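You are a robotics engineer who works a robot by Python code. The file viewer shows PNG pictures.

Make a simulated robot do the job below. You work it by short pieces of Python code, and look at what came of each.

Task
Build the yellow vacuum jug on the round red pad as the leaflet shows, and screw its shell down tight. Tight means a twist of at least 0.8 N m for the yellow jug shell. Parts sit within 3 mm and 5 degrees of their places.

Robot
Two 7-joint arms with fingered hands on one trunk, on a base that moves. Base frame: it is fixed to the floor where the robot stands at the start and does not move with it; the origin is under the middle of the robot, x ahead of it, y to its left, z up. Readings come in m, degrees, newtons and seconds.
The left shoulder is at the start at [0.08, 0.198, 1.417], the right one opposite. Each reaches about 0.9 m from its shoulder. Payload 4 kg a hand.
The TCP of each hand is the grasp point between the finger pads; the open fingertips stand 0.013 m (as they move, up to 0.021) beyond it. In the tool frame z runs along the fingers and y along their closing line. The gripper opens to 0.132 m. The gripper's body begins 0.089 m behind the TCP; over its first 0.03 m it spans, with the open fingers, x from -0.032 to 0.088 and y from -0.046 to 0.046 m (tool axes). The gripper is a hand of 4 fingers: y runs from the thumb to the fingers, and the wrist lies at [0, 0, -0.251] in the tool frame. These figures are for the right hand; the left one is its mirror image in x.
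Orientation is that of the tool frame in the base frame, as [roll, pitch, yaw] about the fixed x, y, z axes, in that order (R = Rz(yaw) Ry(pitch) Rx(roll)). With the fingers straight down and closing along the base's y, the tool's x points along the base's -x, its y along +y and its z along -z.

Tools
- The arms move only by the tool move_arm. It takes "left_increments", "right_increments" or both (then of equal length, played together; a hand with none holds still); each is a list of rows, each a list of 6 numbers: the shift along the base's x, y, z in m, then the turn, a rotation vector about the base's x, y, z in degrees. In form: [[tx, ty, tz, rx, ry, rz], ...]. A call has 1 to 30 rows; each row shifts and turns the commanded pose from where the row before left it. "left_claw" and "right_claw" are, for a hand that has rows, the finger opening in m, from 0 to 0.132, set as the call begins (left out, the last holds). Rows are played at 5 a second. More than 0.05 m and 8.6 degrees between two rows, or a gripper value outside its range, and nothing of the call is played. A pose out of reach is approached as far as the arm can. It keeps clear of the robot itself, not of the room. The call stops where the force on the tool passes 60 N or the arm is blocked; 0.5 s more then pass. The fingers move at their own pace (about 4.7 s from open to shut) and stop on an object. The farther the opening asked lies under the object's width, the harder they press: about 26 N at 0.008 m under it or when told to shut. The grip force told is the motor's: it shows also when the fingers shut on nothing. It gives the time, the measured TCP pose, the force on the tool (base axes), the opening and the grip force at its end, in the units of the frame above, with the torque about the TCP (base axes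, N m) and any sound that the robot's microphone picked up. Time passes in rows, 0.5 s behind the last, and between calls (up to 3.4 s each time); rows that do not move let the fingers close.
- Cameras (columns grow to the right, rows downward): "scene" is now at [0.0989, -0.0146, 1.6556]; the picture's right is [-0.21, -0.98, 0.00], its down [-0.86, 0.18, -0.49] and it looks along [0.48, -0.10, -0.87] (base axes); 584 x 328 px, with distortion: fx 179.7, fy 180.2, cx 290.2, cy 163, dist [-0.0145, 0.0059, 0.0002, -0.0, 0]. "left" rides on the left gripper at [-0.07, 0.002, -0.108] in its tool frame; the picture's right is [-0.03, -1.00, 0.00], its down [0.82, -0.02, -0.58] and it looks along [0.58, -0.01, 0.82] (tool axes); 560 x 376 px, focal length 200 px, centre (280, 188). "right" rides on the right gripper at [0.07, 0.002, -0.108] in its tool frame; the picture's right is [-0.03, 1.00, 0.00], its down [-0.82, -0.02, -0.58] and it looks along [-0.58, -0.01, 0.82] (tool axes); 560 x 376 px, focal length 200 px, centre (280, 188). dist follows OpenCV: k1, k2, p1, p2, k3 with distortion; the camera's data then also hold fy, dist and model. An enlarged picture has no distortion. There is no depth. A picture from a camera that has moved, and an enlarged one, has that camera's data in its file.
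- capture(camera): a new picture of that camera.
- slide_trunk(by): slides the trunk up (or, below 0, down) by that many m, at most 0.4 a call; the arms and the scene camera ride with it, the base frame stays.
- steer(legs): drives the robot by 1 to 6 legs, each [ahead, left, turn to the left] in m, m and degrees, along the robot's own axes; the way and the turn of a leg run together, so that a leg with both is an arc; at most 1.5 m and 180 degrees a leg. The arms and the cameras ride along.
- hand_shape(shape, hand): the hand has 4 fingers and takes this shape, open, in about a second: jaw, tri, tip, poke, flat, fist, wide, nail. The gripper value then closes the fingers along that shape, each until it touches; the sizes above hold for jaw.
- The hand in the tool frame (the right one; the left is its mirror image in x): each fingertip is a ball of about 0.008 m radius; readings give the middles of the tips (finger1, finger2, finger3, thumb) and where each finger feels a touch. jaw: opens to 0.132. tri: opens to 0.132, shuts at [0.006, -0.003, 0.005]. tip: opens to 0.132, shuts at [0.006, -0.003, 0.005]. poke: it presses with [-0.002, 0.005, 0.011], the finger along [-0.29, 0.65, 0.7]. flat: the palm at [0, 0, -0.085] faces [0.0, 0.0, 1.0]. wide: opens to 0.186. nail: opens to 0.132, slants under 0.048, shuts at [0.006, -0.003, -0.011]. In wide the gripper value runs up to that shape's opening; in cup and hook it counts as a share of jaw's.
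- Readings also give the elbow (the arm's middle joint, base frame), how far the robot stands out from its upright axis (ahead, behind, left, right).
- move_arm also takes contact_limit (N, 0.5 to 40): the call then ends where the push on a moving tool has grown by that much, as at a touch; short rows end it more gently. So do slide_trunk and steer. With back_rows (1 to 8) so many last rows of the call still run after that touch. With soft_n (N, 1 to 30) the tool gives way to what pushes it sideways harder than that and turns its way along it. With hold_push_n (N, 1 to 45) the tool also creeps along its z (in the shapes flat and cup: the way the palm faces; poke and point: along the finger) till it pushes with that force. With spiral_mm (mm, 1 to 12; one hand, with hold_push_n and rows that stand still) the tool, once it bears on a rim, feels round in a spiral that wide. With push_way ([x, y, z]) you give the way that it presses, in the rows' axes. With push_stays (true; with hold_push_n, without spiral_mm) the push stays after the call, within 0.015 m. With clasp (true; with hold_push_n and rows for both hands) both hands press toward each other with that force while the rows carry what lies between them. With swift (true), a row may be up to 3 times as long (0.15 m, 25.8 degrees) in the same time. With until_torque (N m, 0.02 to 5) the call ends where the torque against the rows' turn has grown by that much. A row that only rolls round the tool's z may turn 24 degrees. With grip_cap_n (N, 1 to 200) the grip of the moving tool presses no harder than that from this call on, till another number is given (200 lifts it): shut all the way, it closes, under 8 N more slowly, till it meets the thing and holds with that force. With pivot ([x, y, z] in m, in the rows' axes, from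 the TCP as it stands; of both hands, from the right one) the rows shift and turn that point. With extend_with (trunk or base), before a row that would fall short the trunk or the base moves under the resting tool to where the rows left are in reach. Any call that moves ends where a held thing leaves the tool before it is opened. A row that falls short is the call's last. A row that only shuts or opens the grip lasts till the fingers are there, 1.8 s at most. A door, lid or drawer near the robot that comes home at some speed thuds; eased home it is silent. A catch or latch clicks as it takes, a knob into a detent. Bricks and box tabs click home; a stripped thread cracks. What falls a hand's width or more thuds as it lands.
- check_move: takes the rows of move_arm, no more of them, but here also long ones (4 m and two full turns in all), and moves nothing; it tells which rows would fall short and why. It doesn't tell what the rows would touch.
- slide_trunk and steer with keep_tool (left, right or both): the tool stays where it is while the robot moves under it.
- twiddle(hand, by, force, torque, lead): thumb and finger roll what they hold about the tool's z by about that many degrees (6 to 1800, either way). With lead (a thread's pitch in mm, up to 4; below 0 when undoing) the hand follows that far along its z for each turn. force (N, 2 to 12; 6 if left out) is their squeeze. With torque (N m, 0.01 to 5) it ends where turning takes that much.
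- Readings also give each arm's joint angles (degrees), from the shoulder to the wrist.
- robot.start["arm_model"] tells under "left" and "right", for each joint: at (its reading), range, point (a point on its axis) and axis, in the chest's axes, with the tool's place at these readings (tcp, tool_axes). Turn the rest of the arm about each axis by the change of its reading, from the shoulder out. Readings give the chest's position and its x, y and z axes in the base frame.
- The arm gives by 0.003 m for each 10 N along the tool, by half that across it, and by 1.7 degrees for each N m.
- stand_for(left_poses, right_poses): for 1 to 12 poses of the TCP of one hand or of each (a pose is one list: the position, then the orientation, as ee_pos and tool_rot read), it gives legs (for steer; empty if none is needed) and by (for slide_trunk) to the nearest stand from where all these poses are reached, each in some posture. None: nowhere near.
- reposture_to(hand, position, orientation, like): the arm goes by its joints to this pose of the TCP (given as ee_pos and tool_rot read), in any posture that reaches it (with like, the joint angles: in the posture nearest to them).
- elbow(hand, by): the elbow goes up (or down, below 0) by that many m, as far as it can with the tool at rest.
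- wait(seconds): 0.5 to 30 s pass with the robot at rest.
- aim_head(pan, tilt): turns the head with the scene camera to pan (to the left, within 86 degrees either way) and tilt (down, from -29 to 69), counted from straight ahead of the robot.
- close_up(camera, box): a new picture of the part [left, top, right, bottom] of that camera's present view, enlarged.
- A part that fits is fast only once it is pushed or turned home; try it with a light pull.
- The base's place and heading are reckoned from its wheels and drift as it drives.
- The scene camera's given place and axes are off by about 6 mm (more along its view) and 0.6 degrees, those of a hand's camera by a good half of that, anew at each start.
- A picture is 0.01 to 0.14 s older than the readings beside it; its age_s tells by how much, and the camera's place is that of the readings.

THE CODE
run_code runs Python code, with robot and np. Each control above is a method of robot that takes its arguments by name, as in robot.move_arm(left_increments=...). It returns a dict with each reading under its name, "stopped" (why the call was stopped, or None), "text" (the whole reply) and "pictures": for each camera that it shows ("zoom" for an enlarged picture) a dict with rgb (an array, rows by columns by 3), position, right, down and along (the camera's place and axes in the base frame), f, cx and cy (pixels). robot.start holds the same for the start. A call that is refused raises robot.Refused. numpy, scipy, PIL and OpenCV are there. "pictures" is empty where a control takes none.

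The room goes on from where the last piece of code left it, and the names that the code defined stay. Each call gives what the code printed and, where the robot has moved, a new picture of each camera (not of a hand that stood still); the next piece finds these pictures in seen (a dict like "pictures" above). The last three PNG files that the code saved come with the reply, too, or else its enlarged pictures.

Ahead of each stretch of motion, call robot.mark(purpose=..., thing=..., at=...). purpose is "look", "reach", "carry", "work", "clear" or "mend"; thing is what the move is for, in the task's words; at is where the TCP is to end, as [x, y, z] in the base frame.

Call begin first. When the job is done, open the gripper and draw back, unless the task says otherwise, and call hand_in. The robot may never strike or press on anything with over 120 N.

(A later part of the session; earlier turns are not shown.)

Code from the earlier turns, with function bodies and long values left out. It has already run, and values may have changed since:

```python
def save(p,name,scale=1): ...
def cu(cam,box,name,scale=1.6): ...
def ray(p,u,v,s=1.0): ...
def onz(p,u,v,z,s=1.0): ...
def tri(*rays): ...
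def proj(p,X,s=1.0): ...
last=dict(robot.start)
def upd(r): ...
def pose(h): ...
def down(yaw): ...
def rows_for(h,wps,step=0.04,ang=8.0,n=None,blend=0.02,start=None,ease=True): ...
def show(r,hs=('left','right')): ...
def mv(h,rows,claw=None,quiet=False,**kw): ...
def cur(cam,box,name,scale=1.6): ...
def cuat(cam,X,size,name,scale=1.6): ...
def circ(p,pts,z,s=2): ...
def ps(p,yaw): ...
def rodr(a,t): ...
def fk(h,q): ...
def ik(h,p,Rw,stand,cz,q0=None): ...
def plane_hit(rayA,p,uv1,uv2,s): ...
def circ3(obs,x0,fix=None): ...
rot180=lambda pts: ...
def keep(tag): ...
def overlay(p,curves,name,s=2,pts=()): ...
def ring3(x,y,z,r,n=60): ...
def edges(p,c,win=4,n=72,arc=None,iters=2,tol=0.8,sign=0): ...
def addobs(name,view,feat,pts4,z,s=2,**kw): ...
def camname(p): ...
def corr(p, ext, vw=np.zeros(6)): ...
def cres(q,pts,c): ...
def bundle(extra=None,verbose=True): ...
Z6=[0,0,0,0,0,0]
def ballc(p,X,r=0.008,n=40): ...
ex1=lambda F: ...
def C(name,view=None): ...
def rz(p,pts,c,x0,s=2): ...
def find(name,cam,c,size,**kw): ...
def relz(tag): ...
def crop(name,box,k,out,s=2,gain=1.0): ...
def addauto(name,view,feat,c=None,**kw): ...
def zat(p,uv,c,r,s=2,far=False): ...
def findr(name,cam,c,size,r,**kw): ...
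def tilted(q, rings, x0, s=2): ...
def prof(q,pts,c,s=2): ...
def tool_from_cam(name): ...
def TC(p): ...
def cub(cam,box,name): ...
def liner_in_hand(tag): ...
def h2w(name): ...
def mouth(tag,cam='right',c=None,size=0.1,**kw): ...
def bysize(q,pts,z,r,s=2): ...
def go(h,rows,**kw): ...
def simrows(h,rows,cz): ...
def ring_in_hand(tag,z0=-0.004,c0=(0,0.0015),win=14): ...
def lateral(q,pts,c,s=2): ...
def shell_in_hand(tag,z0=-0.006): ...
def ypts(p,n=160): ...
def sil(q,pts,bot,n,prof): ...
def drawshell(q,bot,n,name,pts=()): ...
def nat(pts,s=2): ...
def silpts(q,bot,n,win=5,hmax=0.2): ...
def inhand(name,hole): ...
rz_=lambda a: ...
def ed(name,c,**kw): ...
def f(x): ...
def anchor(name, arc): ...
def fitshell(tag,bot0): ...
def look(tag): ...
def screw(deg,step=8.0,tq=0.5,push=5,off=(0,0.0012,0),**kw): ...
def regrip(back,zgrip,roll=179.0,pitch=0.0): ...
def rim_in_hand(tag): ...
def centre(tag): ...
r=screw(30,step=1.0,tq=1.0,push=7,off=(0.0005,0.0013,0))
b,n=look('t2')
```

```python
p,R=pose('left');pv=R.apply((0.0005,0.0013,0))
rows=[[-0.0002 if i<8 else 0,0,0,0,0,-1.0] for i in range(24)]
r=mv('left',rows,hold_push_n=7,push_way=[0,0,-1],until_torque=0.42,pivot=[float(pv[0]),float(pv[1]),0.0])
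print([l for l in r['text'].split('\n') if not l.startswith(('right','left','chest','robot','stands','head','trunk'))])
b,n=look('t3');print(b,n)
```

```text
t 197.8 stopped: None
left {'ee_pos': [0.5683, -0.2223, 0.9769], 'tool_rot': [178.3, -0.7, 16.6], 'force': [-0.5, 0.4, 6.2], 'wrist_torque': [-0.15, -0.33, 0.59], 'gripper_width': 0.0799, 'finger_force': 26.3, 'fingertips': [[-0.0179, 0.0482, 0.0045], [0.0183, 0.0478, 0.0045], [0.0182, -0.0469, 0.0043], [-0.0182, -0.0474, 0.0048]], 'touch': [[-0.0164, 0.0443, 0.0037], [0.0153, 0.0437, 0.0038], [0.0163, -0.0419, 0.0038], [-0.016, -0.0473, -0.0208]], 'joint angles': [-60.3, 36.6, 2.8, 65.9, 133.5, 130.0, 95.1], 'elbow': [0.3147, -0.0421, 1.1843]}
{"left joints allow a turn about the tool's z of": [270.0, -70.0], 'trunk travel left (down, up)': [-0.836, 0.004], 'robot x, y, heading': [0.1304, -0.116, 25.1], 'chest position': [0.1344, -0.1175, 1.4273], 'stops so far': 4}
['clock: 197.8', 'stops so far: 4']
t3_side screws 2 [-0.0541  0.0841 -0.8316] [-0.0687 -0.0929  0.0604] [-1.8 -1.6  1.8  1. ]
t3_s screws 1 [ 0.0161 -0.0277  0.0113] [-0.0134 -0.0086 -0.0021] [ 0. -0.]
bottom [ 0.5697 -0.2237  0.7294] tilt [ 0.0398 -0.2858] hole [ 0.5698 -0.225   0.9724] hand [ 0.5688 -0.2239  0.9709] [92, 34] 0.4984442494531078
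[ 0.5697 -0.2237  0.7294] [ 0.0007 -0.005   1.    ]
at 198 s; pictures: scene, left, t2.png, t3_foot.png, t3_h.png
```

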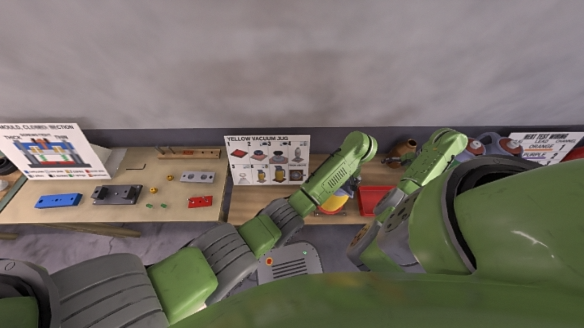

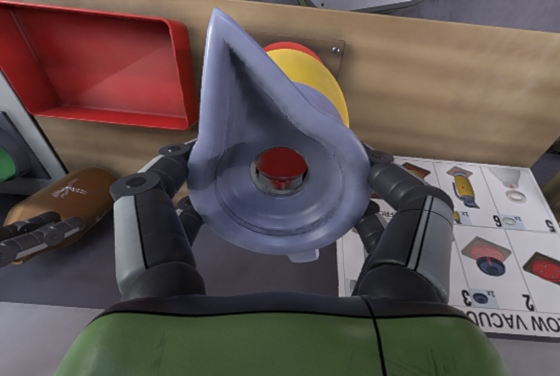

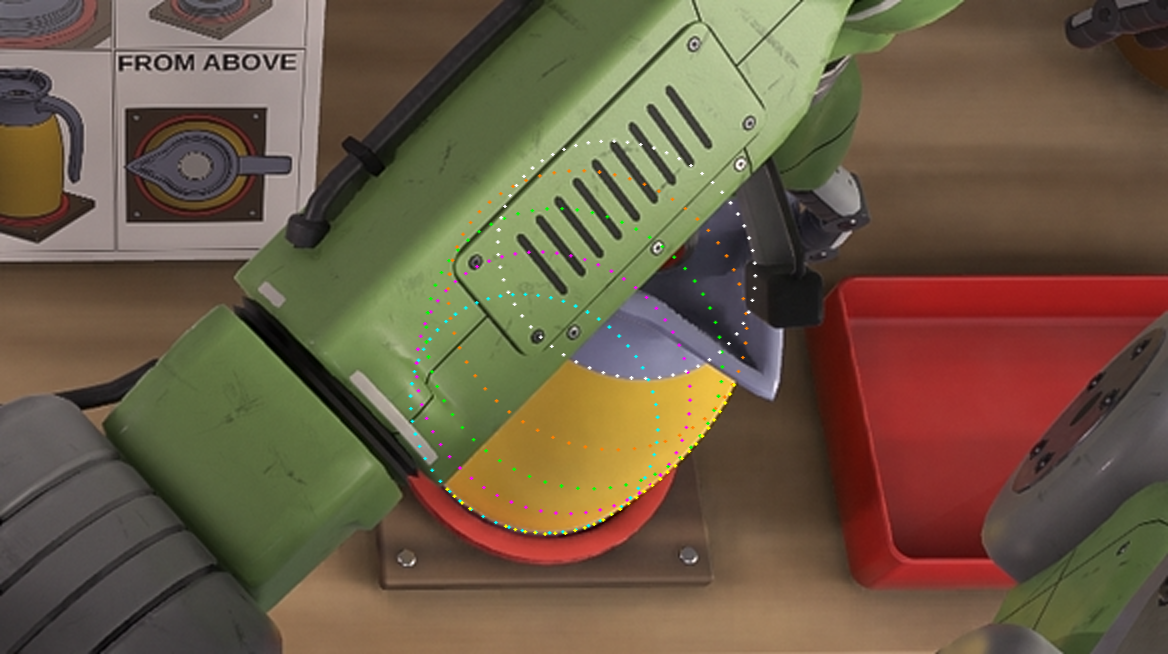

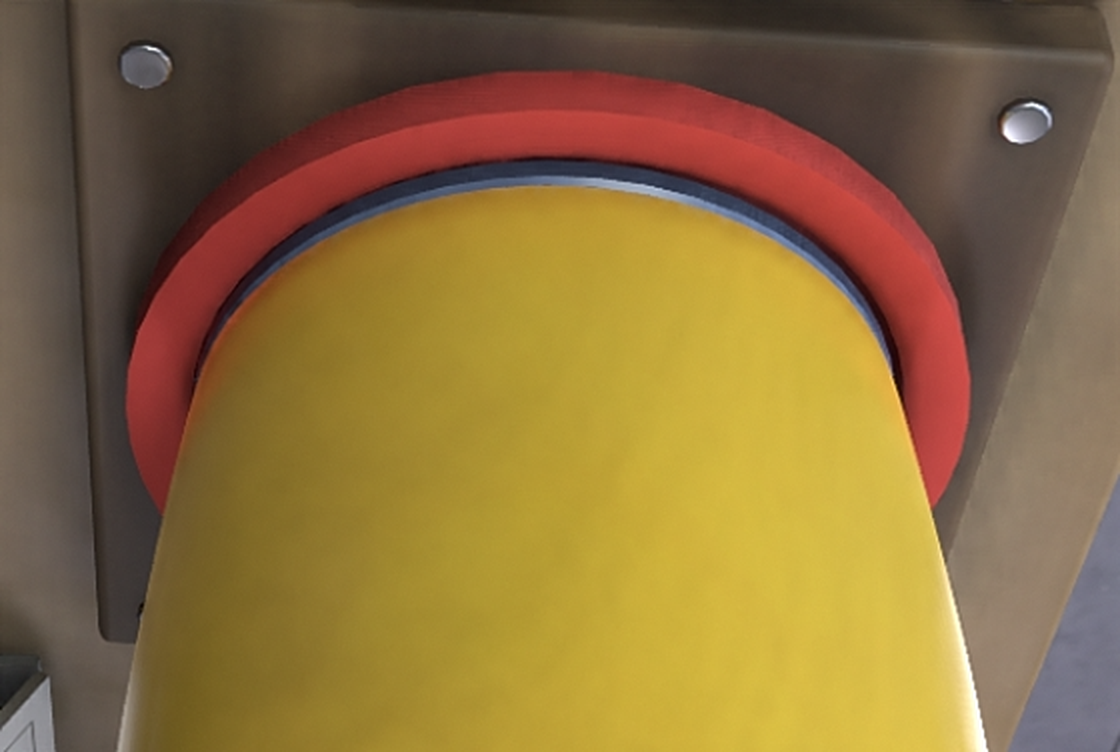

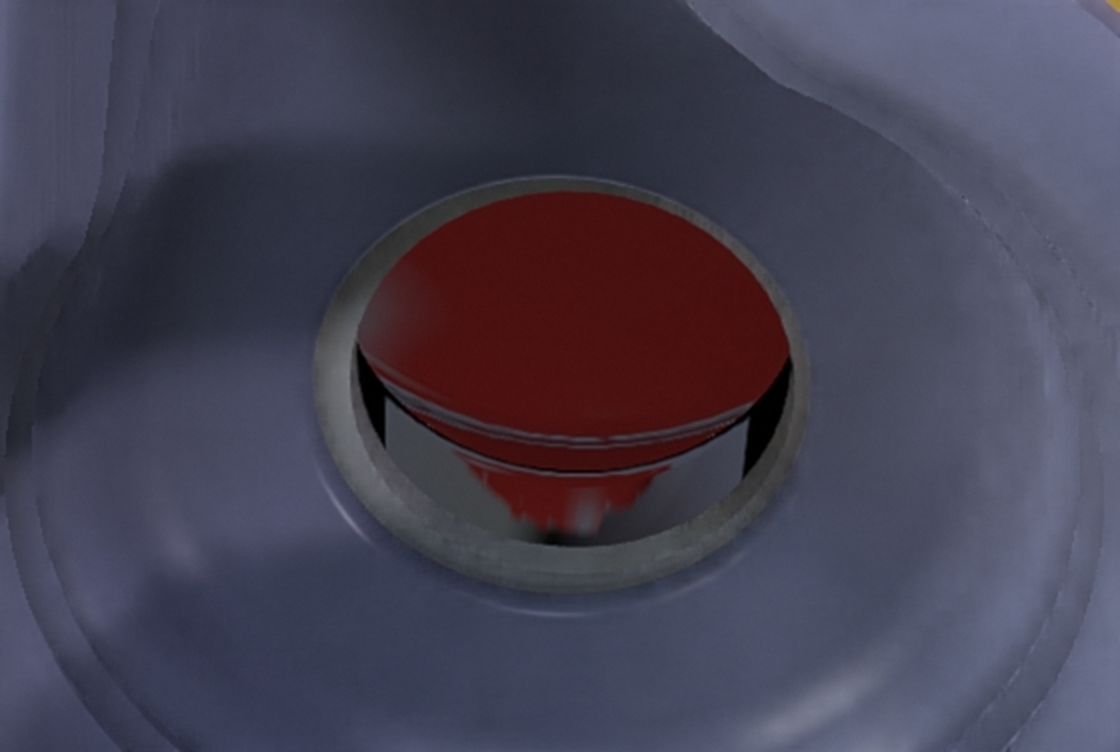

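```python
p,R=pose('left');pv=R.apply((0.0005,0.0013,0))
rows=[Z6]*3+[[0,0,0,0,0,-1.0] for i in range(22)]
r=mv('left',rows,hold_push_n=22,push_way=[0,0,-1],until_torque=0.65,pivot=[float(pv[0]),float(pv[1]),0.0])
print([l for l in r['text'].split('\n') if not l.startswith(('right','left','chest','robot','stands','head','trunk'))])
b,n=look('t4');print(b,n)
```

```text
t 202.2 stopped: stopped in row 10 (left hand): the torque grew by the amount asked; the commanded pose is now the measured one
left {'ee_pos': [0.5701, -0.2244, 0.9798], 'tool_rot': [178.4, -0.7, 11.9], 'force': [-3.0, 1.0, 3.2], 'wrist_torque': [0.16, 0.01, 0.29], 'gripper_width': 0.0792, 'finger_force': 25.5, 'fingertips': [[-0.0175, 0.0475, 0.0043], [0.0183, 0.0478, 0.0045], [0.0182, -0.0469, 0.0043], [-0.0197, -0.0464, 0.0055]], 'touch': [[-0.0153, 0.0439, 0.0043], [0.0164, 0.0441, 0.004], [0.0159, -0.0419, 0.0054], [-0.0157, -0.0475, -0.0197]], 'joint angles': [-60.2, 37.2, 3.0, 64.8, 133.8, 129.6, 90.8], 'elbow': [0.3139, -0.0406, 1.185]}
{"left joints allow a turn about the tool's z of": [270.0, -80.0], 'trunk travel left (down, up)': [-0.836, 0.004], 'robot x, y, heading': [0.1305, -0.116, 25.1], 'chest position': [0.1343, -0.1179, 1.4268], 'stops so far': 4, 'stopped in row 10 (left hand)': 'the torque grew by the amount asked; the commanded pose is now the measured one'}
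['clock: 202.2', 'stops so far: 4', 'stopped in row 10 (left hand): the torque grew by the amount asked; the commanded pose is now the measured one']
t4_side screws 1 [ 0.1783 -0.4032 -0.3939] [-0.1016 -0.0569  0.0123] [-0.  -0.6]
t4_s screws 1 [ 0.0269 -0.0097  0.0104] [-0.0053 -0.0133  0.0015] [ 0. -0.]
bottom [ 0.5688 -0.2238  0.7313] tilt [ 0.4541 -0.5436] hole [ 0.5708 -0.2261  0.9743] hand [ 0.5705 -0.226   0.9738] [93, 37] 0.31148537641451474
[ 0.5688 -0.2238  0.7313] [ 0.0079 -0.0095  0.9999]
at 202 s; pictures: scene, left, t2.png, t4_foot.png, t4_h.png
```

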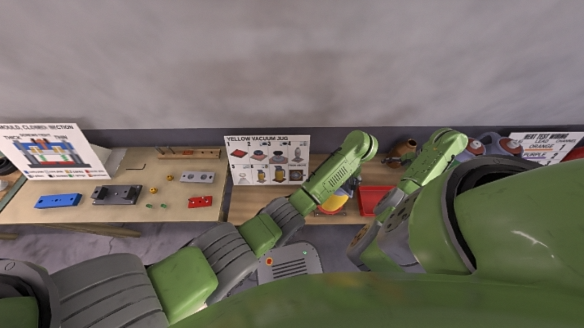

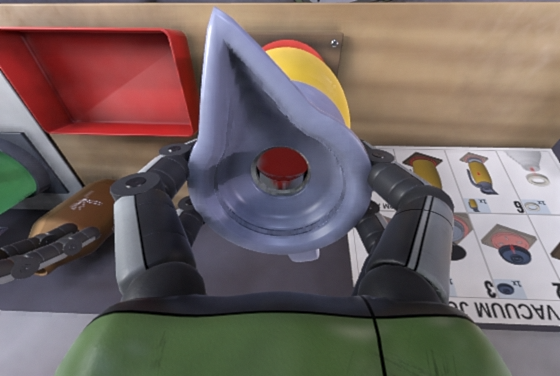

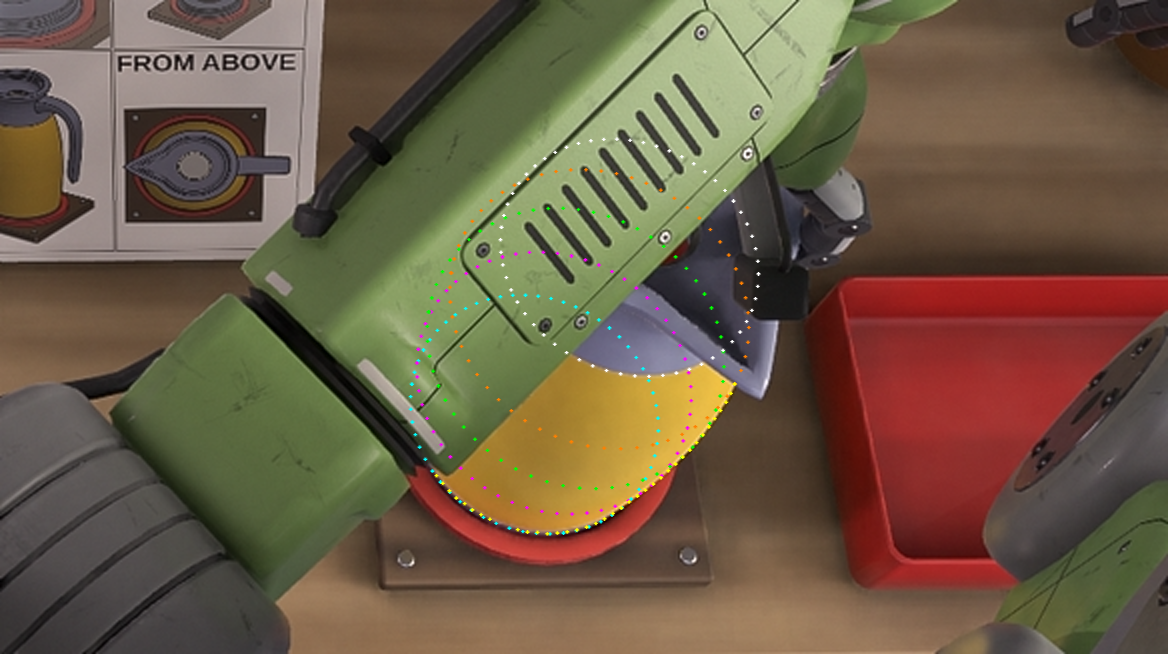

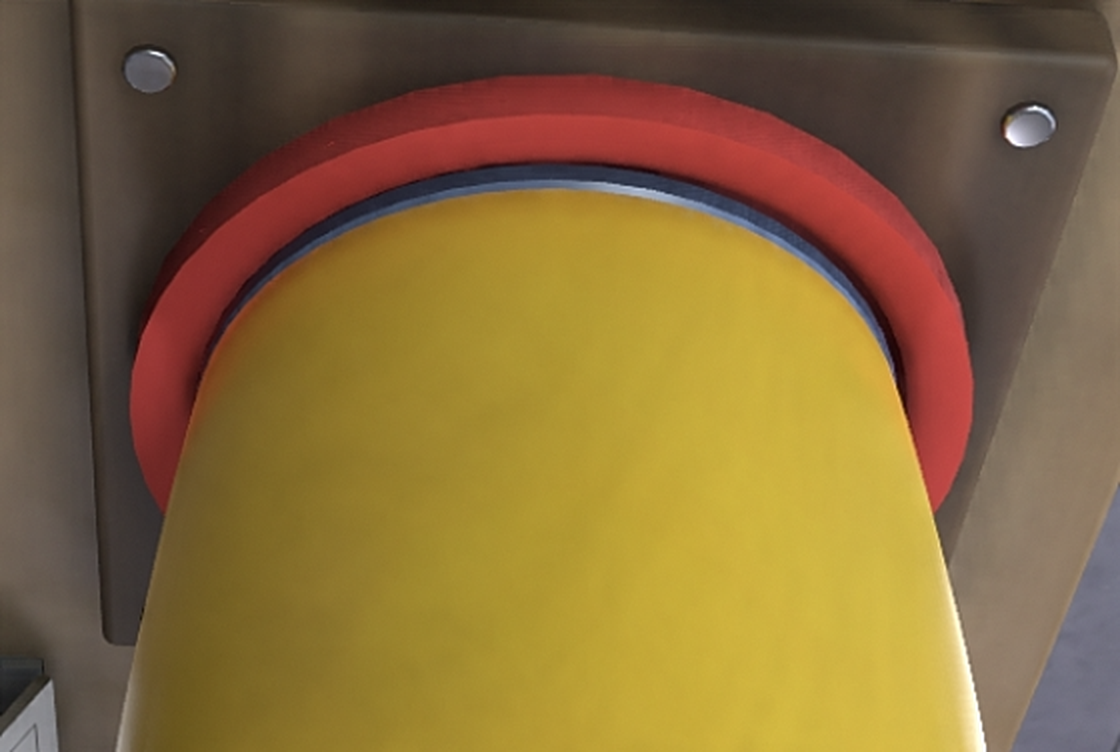

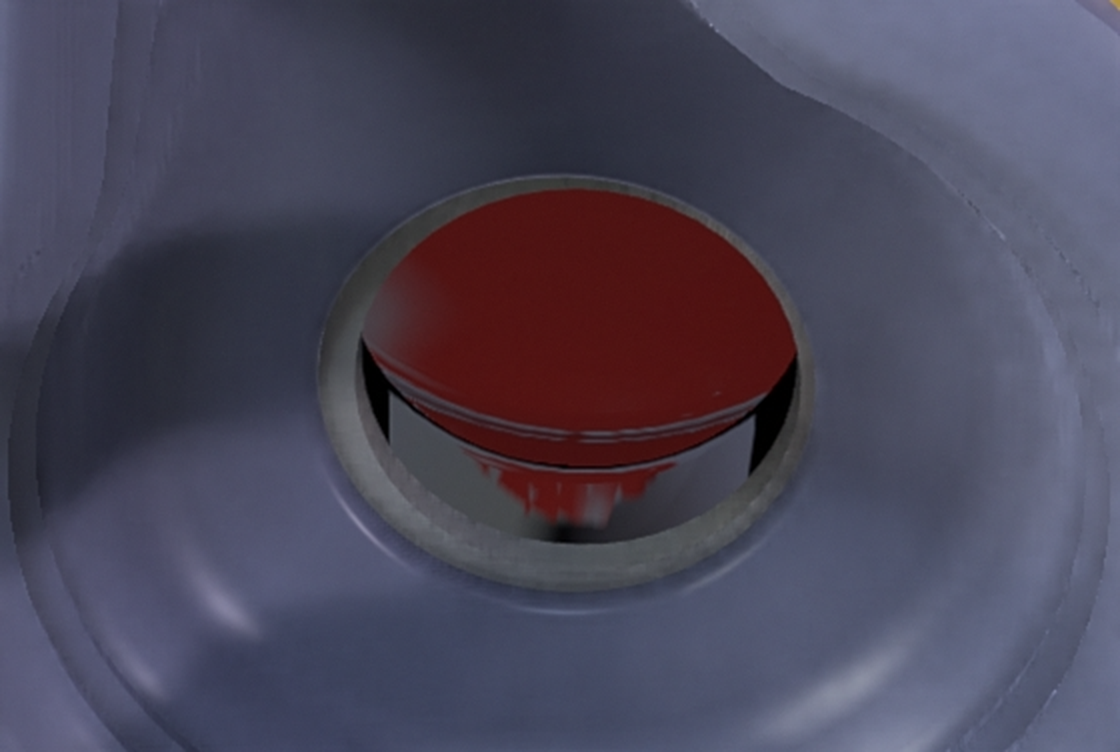

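```python
p,R=pose('left');pv=R.apply((0.0005,0.0013,0))
rows=[[-0.001,0.0005,0,0,0,0]]*3+[[0,0,0,0,0,-1.0] for i in range(12)]
r=mv('left',rows,hold_push_n=19,push_way=[0,0,-1],until_torque=1.15,pivot=[float(pv[0]),float(pv[1]),0.0])
print([l for l in r['text'].split('\n') if not l.startswith(('right','left','chest','robot','stands','head','trunk'))])
b,n=look('t5');print(b,n)
```

```text
t 206.3 stopped: stopped in row 13 (left hand): the torque grew by the amount asked; the commanded pose is now the measured one
left {'ee_pos': [0.5698, -0.2245, 0.9794], 'tool_rot': [178.0, -1.0, 6.4], 'force': [-1.2, 1.6, 4.0], 'wrist_torque': [0.12, 0.04, 0.11], 'gripper_width': 0.0789, 'finger_force': 25.9, 'fingertips': [[-0.0175, 0.0475, 0.0043], [0.0183, 0.0478, 0.0045], [0.0182, -0.0469, 0.0043], [-0.0197, -0.0464, 0.0055]], 'touch': [[-0.0161, 0.0437, 0.0039], [0.0154, 0.0439, 0.0043], [0.0163, -0.0422, 0.0045], [-0.0162, -0.0463, -0.0203]], 'joint angles': [-60.2, 36.5, 3.6, 65.1, 134.2, 129.2, 85.5], 'elbow': [0.3102, -0.0389, 1.1842]}
{"left joints allow a turn about the tool's z of": [260.0, -80.0], 'trunk travel left (down, up)': [-0.836, 0.004], 'robot x, y, heading': [0.1305, -0.116, 25.1], 'chest position': [0.1343, -0.1179, 1.4268], 'stops so far': 4, 'stopped in row 13 (left hand)': 'the torque grew by the amount asked; the commanded pose is now the measured one'}
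['clock: 206.3', 'stops so far: 4', 'stopped in row 13 (left hand): the torque grew by the amount asked; the commanded pose is now the measured one']
t5_side screws 2 [ 0.2895 -0.4399 -0.2928] [-0.097  -0.061  -0.0055] [ 0.2 -0.4 -0.4 -0.1]
t5_s screws 1 [ 0.0255 -0.0161  0.0115] [-0.0083 -0.0128  0.0005] [ 0. -0.]
bottom [ 0.5693 -0.2247  0.731 ] tilt [ 0.3119 -0.2992] hole [ 0.5706 -0.226   0.974 ] hand [ 0.5701 -0.2262  0.9735] [92, 35] 0.3773900978177825
[ 0.5693 -0.2247  0.731 ] [ 0.0054 -0.0052  1.    ]
at 206 s; pictures: scene, left, t2.png, t5_foot.png, t5_h.png
```

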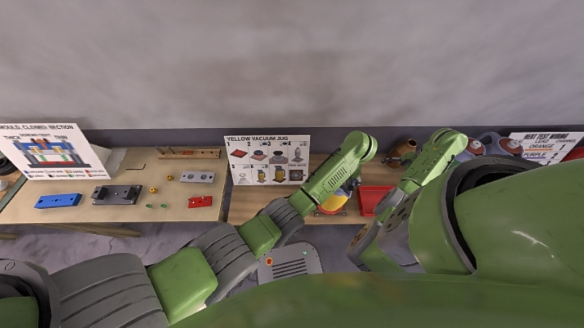

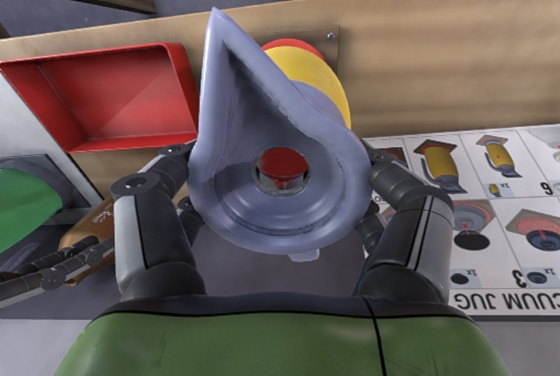

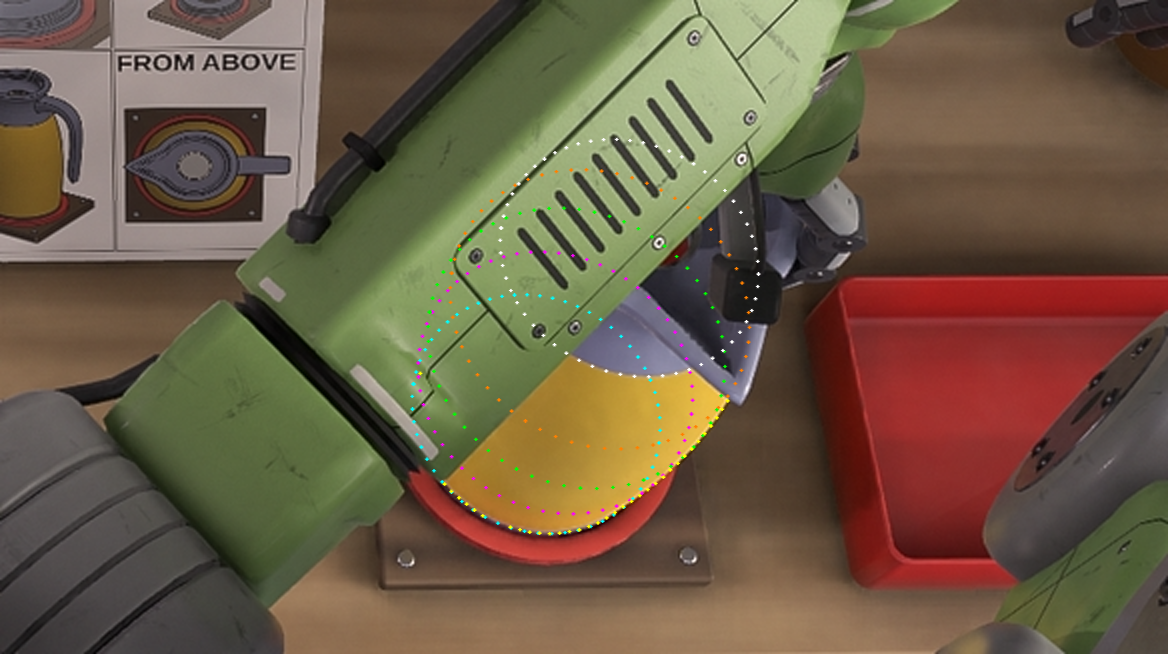

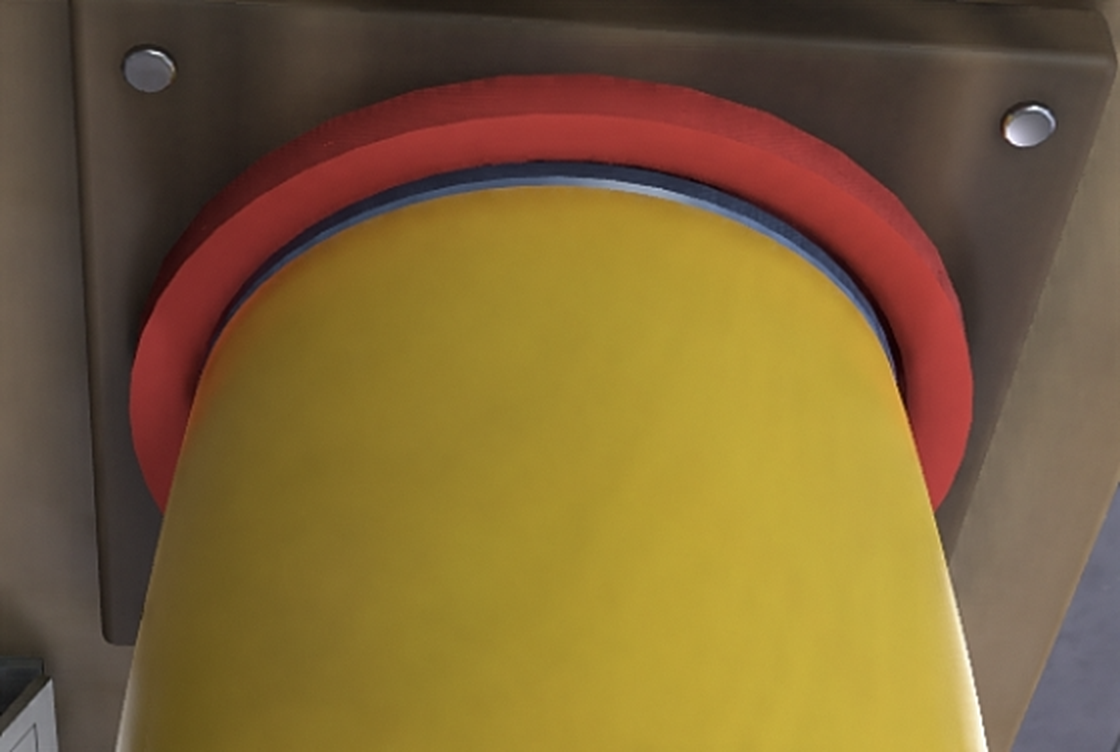

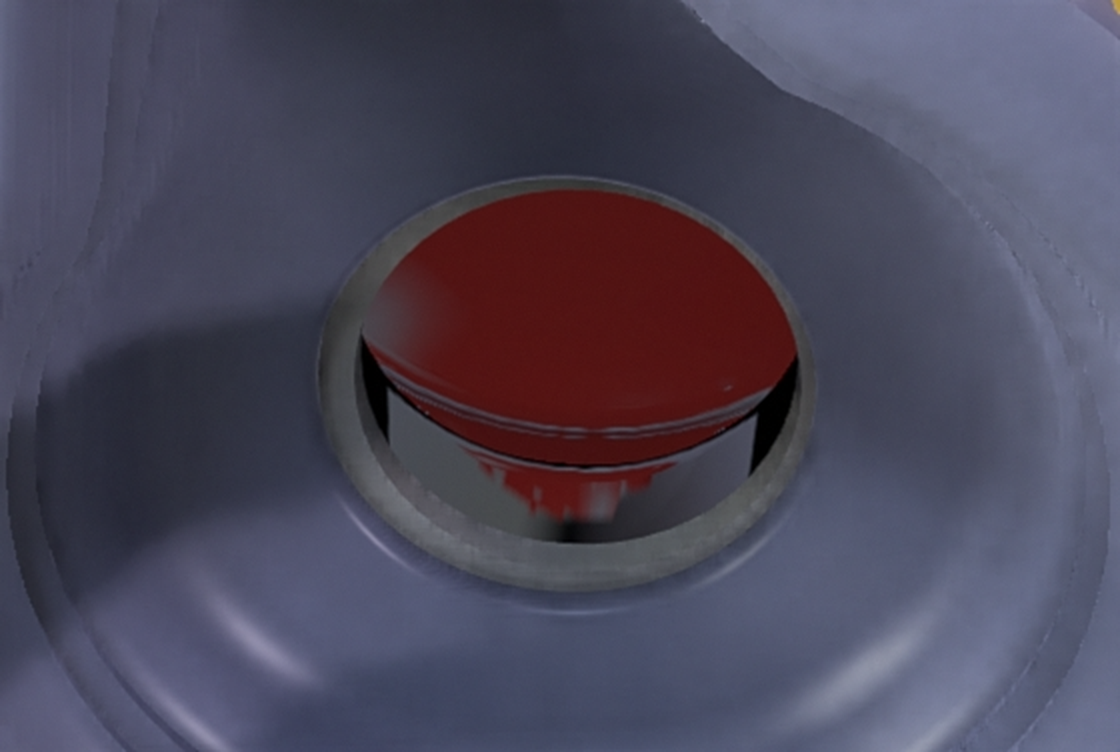

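```python
import os,glob
fs=sorted(glob.glob('*.png'),key=os.path.getmtime)
print(os.getcwd(),fs)
cub('scene',[222,133,312,187],'leaf_end')
```

```text
/workdir/runs/start0 ['a.png', 'b.png', 'c.png', 's1.png', 'r1.png', 'r2.png', 'l1.png', 's2.png', 'r3.png', 's3.png', 's4.png', 'r4.png', 'r5.png', 'l2.png', 's5.png', 's6.png', 's7.png', 'l3.png', 'l4.png', 'l5.png', 'A_pad.png', 'A_base.png', 'A_cup.png', 'S_pad.png', 'S_base.png', 'S_cup.png', 's8.png', 'r6.png', 'l0.png', 'l6.png', 'S_shell.png', 'A_liner.png', 'B_pad.png', 'B_base.png', 'B_cup.png', 'r7.png', 's9.png', 'B_liner.png', 'B_ring.png', 'B_shellR.png', 'B_shellL.png', 'C_pad.png', 'C_cup.png', 'D_base.png', 'E_base.png', 'E_s.png', 'E_cup.png', 'F_base.png', 'tmp.png', 'G_base.png', 'H_base.png', 'I_base.png', 'I_pad.png', 'J_base.png', 'J_pad.png', 'K_base.png', 'K_pad.png', 'L_base.png', 'L_pad.png', 'L_edge.png', 'L_cup.png', 'M_base.png', 'M_pad.png', 'N_cup.png', 'N_side.png', 'N_side2.png', 'N_s.png', 'O_cup.png', 'P_cup.png', 'P_pad.png', 'Q_cup.png', 'Q_pad.png', 'Q_s.png', 'R_cup.png', 'R_pad.png', 'R_edge.png', 'R_s.png', 'T_mouth.png', 'T_pad.png', 'T_s.png', 'U_s.png', 'U_l.png', 'V_l.png', 'W_l.png', 'X_l.png', 'X_pad.png', 'Y_l.png', 'Y_pad.png', 'Y_s.png', 'Z_l.png', 'Z_pad.png', 'a_l.png', 'a_pad.png', 'a_s.png', 'a_shell.png', 'b_m.png', 'b_pad.png', 'c_m.png', 'c_pad.png', 'e_m.png', 'e_pad.png', 'd_ring.png', 'd_side.png', 't3.png', 'f_r.png', 'g_r.png', 'h_r.png', 'i_r.png', 'i_side.png', 'i_pad.png', 'i_shell.png', 'j_r.png', 'j_side.png', 'k_r.png', 'k_side.png', 'm_r.png', 'm_side.png', 'n_shell.png', 'n_side.png', 'o_h.png', 'p_h.png', 'p_side.png', 'q_h.png', 'r_h.png', 'r_side.png', 'r_s.png', 's_side.png', 's_s.png', 't_side.png', 't_s.png', 'u_side.png', 'u_s.png', 'u_h.png',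 'u_foot.png', 'v_side.png', 'v_s.png', 'v_foot.png', 'v_h.png', 'w_side.png', 'w_s.png', 'w_foot.png', 'w_h.png', 'x_side.png', 'x_s.png', 'x_foot.png', 'x_h.png', 'y_rim.png', 'z_side.png', 'z_s.png', 'z_foot.png', 'z_h.png', 'aa_rim.png', 'ab_side.png', 'ab_s.png', 'ab_foot.png', 'ab_h.png', 'ac_rim.png', 'ad_side.png', 'ad_s.png', 'ad_foot.png', 'ad_h.png', 'ae_rim.png', 't1_side.png', 't1_s.png', 't1_foot.png', 't1_h.png', 't2_side.png', 't2_s.png', 't2_foot.png', 't2_h.png', 't3_side.png', 't3_s.png', 't3_foot.png', 't3_h.png', 't4_side.png', 't4_s.png', 't4_foot.png', 't4_h.png', 't5_side.png', 't5_s.png', 't1.png', 't2.png', 't5_foot.png', 't5_h.png']
at 206 s; pictures: leaf_end.png
```

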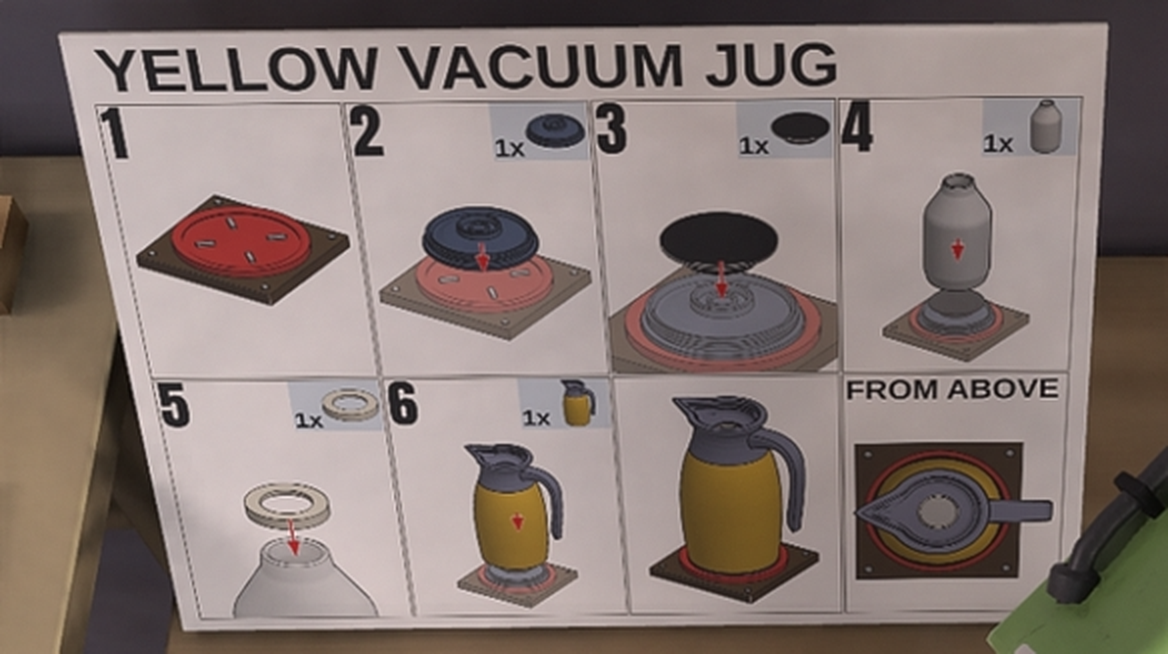

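```python
p,R=pose('left')
end=np.array([0.50,-0.08,1.09])
rows=rows_for('left',[(p+np.array([0,0,0.085]),None),(end,None)],step=0.02,blend=0.02)
print(np.round(np.cumsum(np.array(rows)[:,:3],0),4))
print(robot.check_move(left_increments=rows)['text'])
```

```text
[[ 0.      0.      0.0095]
 [ 0.      0.      0.0286]
 [-0.      0.      0.0476]
 [-0.0001  0.0001  0.0665]
 [-0.0019  0.0039  0.082 ]
 [-0.0085  0.0176  0.088 ]
 [-0.0166  0.0345  0.0911]
 [-0.0248  0.0514  0.0941]
 [-0.033   0.0683  0.0971]
 [-0.0412  0.0852  0.1001]
 [-0.0494  0.1022  0.1031]
 [-0.0575  0.1191  0.1061]
 [-0.0657  0.136   0.1091]
 [-0.0698  0.1445  0.1106]]
every row is in reach
left fingertips at the last pose, as now bent (base frame): [[0.487, -0.128, 1.083], [0.523, -0.125, 1.083], [0.513, -0.032, 1.08], [0.476, -0.035, 1.079]]
at 206 s; pictures: scene
```

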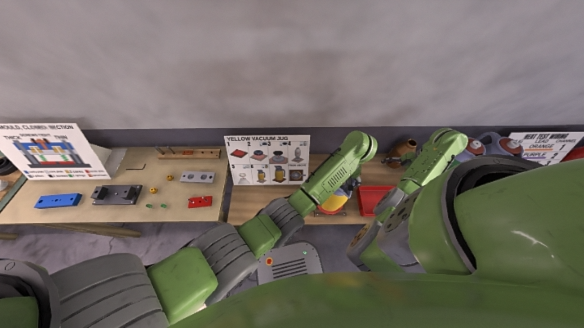

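```python
robot.mark(purpose='clear',thing='yellow jug shell',at=[0.50,-0.08,1.09])
r=mv('left',[Z6],claw=0.116)
if last['left_gripper_width']>0.108 and r['stopped'] is None:
    p,R=pose('left')
    rows=rows_for('left',[(p+np.array([0,0,0.085]),None),(end,None)],step=0.02,blend=0.02)
    r=go('left',rows)
    print([l for l in r['text'].split('\n') if not l.startswith(('right','left','chest','robot','stands','head','trunk'))])
cub('right',[215,150,360,360],'fin_side');cuat('scene',[0.566,-0.225,0.85],0.3,'fin_s',2);cub('right',[245,155,325,215],'fin_foot')
```

```text
t 209.0 stopped: None
left {'ee_pos': [0.5686, -0.2236, 0.9778], 'tool_rot': [178.1, -1.0, 6.4], 'force': [-0.6, 0.0, 0.0], 'mean force': [-0.27, 0.16, -0.24], 'wrist_torque': [0.01, 0.04, -0.01], 'gripper_width': 0.1164, 'finger_force': 0.0, 'fingertips': [[-0.0179, 0.0654, 0.0053], [0.0181, 0.0672, 0.0052], [0.0177, -0.0653, 0.0043], [-0.0179, -0.0668, 0.0051]], 'joint angles': [-60.2, 36.6, 3.5, 64.9, 134.3, 129.0, 85.5], 'elbow': [0.3131, -0.0375, 1.1863]}
{"left joints allow a turn about the tool's z of": [260.0, -80.0], 'trunk travel left (down, up)': [-0.836, 0.004], 'robot x, y, heading': [0.1304, -0.1159, 25.1], 'chest position': [0.1341, -0.1177, 1.427], 'stops so far': 4}
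t 212.3 stopped: None
left {'ee_pos': [0.4999, -0.0793, 1.0891], 'tool_rot': [177.8, -1.2, 6.3], 'force': [-0.1, 0.5, 0.0], 'wrist_torque': [-0.03, 0.01, 0.0], 'gripper_width': 0.1164, 'finger_force': 0.0, 'fingertips': [[-0.0179, 0.0654, 0.0053], [0.0181, 0.0672, 0.0052], [0.0177, -0.0653, 0.0043], [-0.0179, -0.0668, 0.0051]], 'joint angles': [-49.1, -13.8, 75.9, 58.4, 106.1, 165.0, 46.0], 'elbow': [0.2345, 0.047, 1.2173]}
{"left joints allow a turn about the tool's z of": [230.0, -120.0], 'trunk travel left (down, up)': [-0.836, 0.004], 'robot x, y, heading': [0.1304, -0.1159, 25.1], 'chest position': [0.1346, -0.1165, 1.4259], 'stops so far': 4}
['clock: 212.3', 'stops so far: 4']
at 212 s; pictures: scene, left, fin_side.png, fin_s.png, fin_foot.png
```

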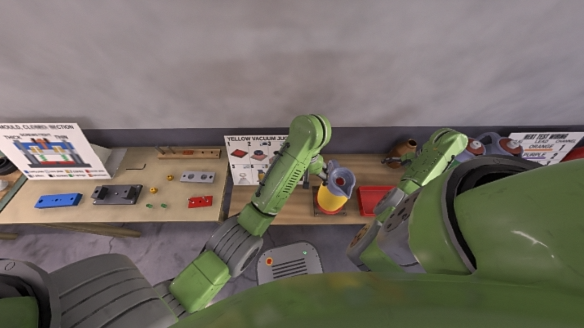

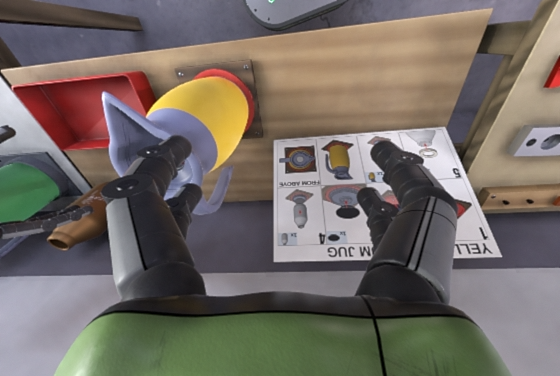

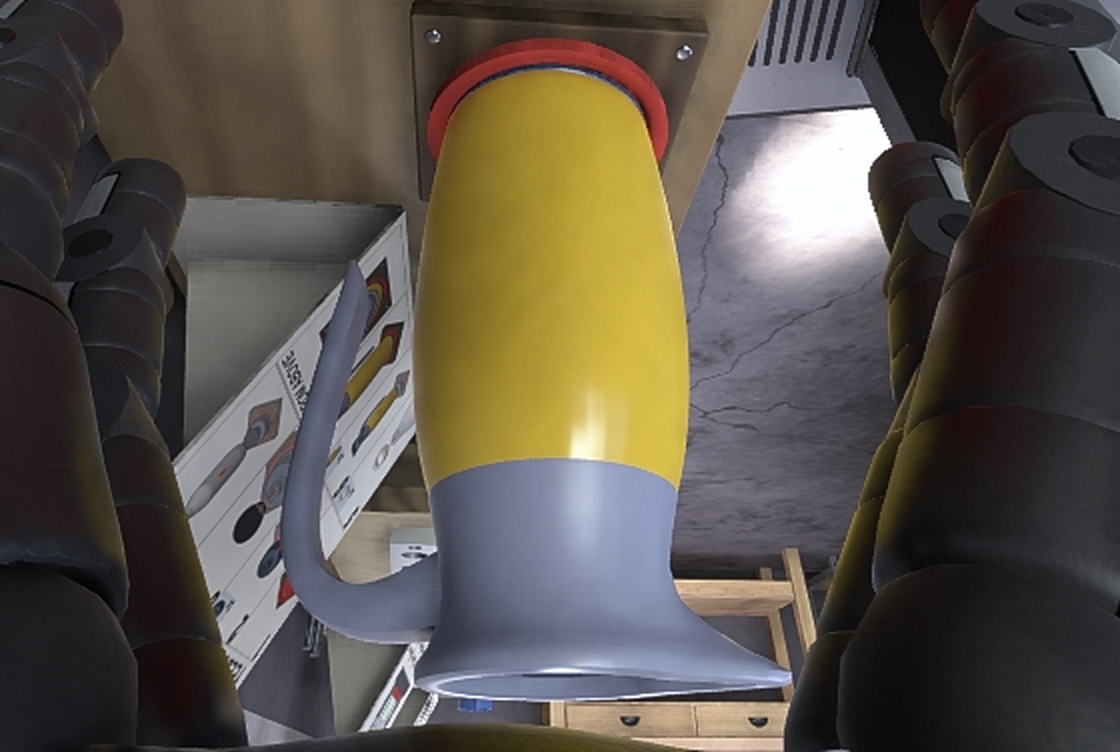

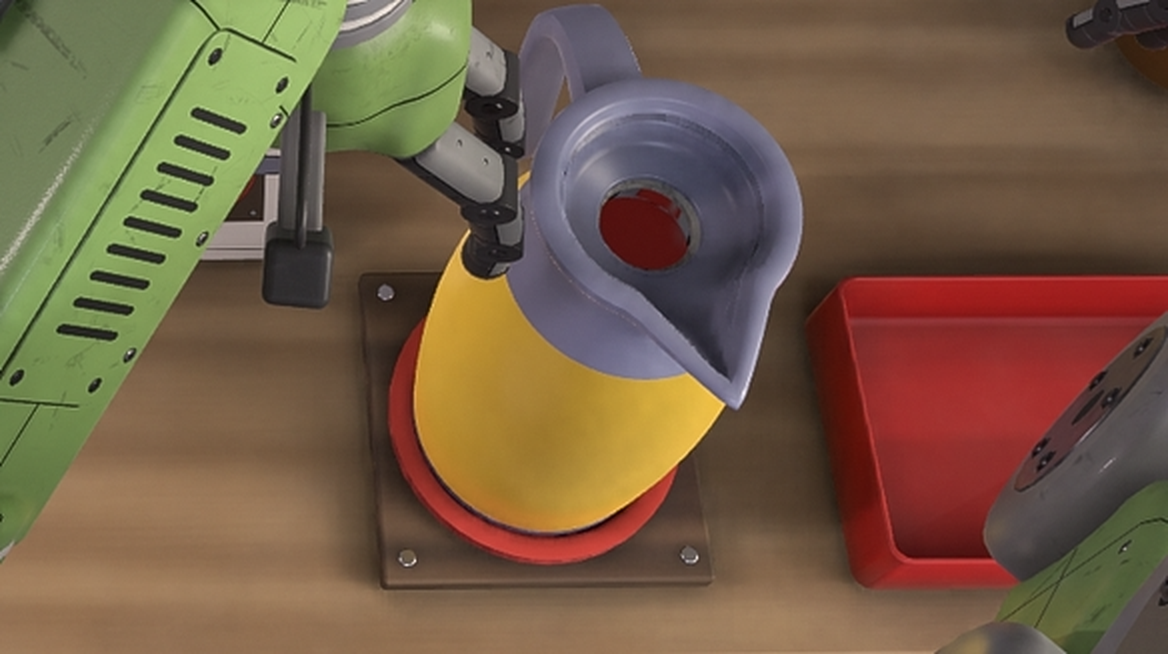

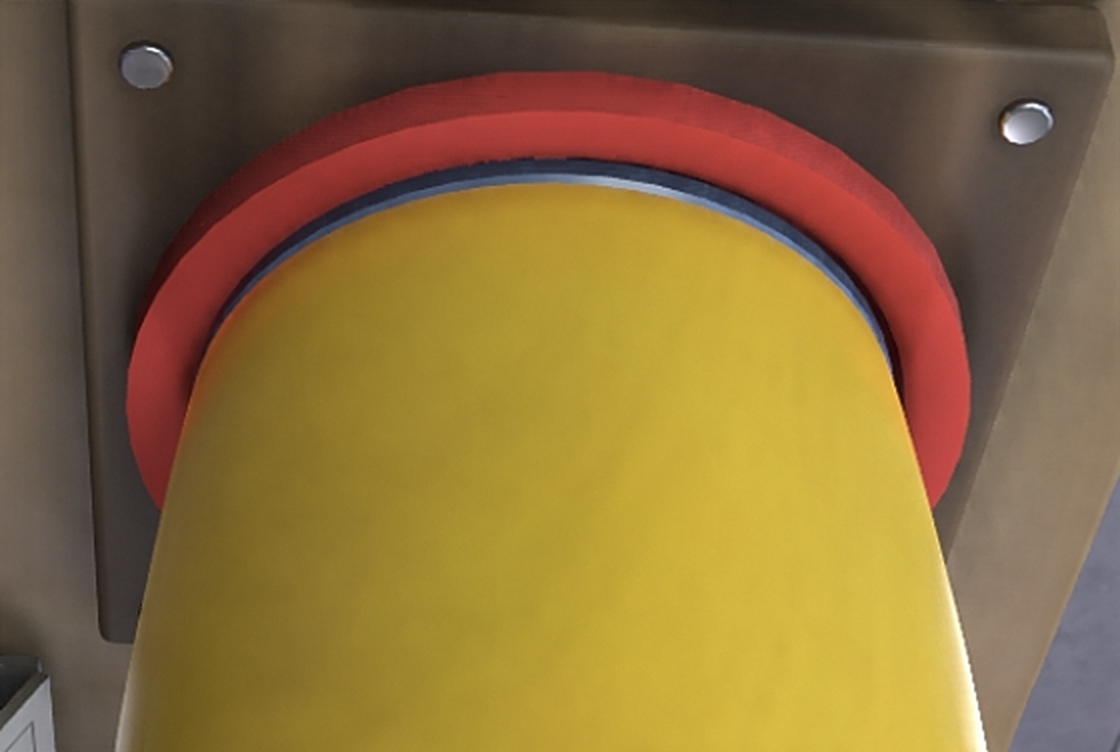

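```python
b,n=fitshell('fin',[0.566,-0.225,0.7305]);print(b,n)
z=cuat('left',[0.568,-0.225,0.73],0.2,'fin_lfoot',2)
z=cuat('scene',[0.569,-0.225,0.975],0.1,'fin_hole',2)
z=cub('scene',[280,120,440,230],'fin_table')
```

```text
fin_side screws 2 [ 0.1979 -0.302  -0.2464] [-0.0729 -0.039  -0.0105] [ 0.1 -0.2 -0.1 -0.2]
fin_s screws 2 [ 0.0751 -0.0775 -0.2179] [-0.0386  0.0128  0.0275] [ 0.6  1.  -0.5 -0.9]
bottom [ 0.5693 -0.2251  0.7313] tilt [-0.1487  0.2452] hole [ 0.5687 -0.224   0.9743] hand [ 0.5002 -0.081   1.0832] [93, 56] 22.22067186491157
[ 0.5693 -0.2251  0.7313] [-0.0026  0.0043  1.    ]
at 212 s; pictures: fin_lfoot.png, fin_hole.png, fin_table.png
```

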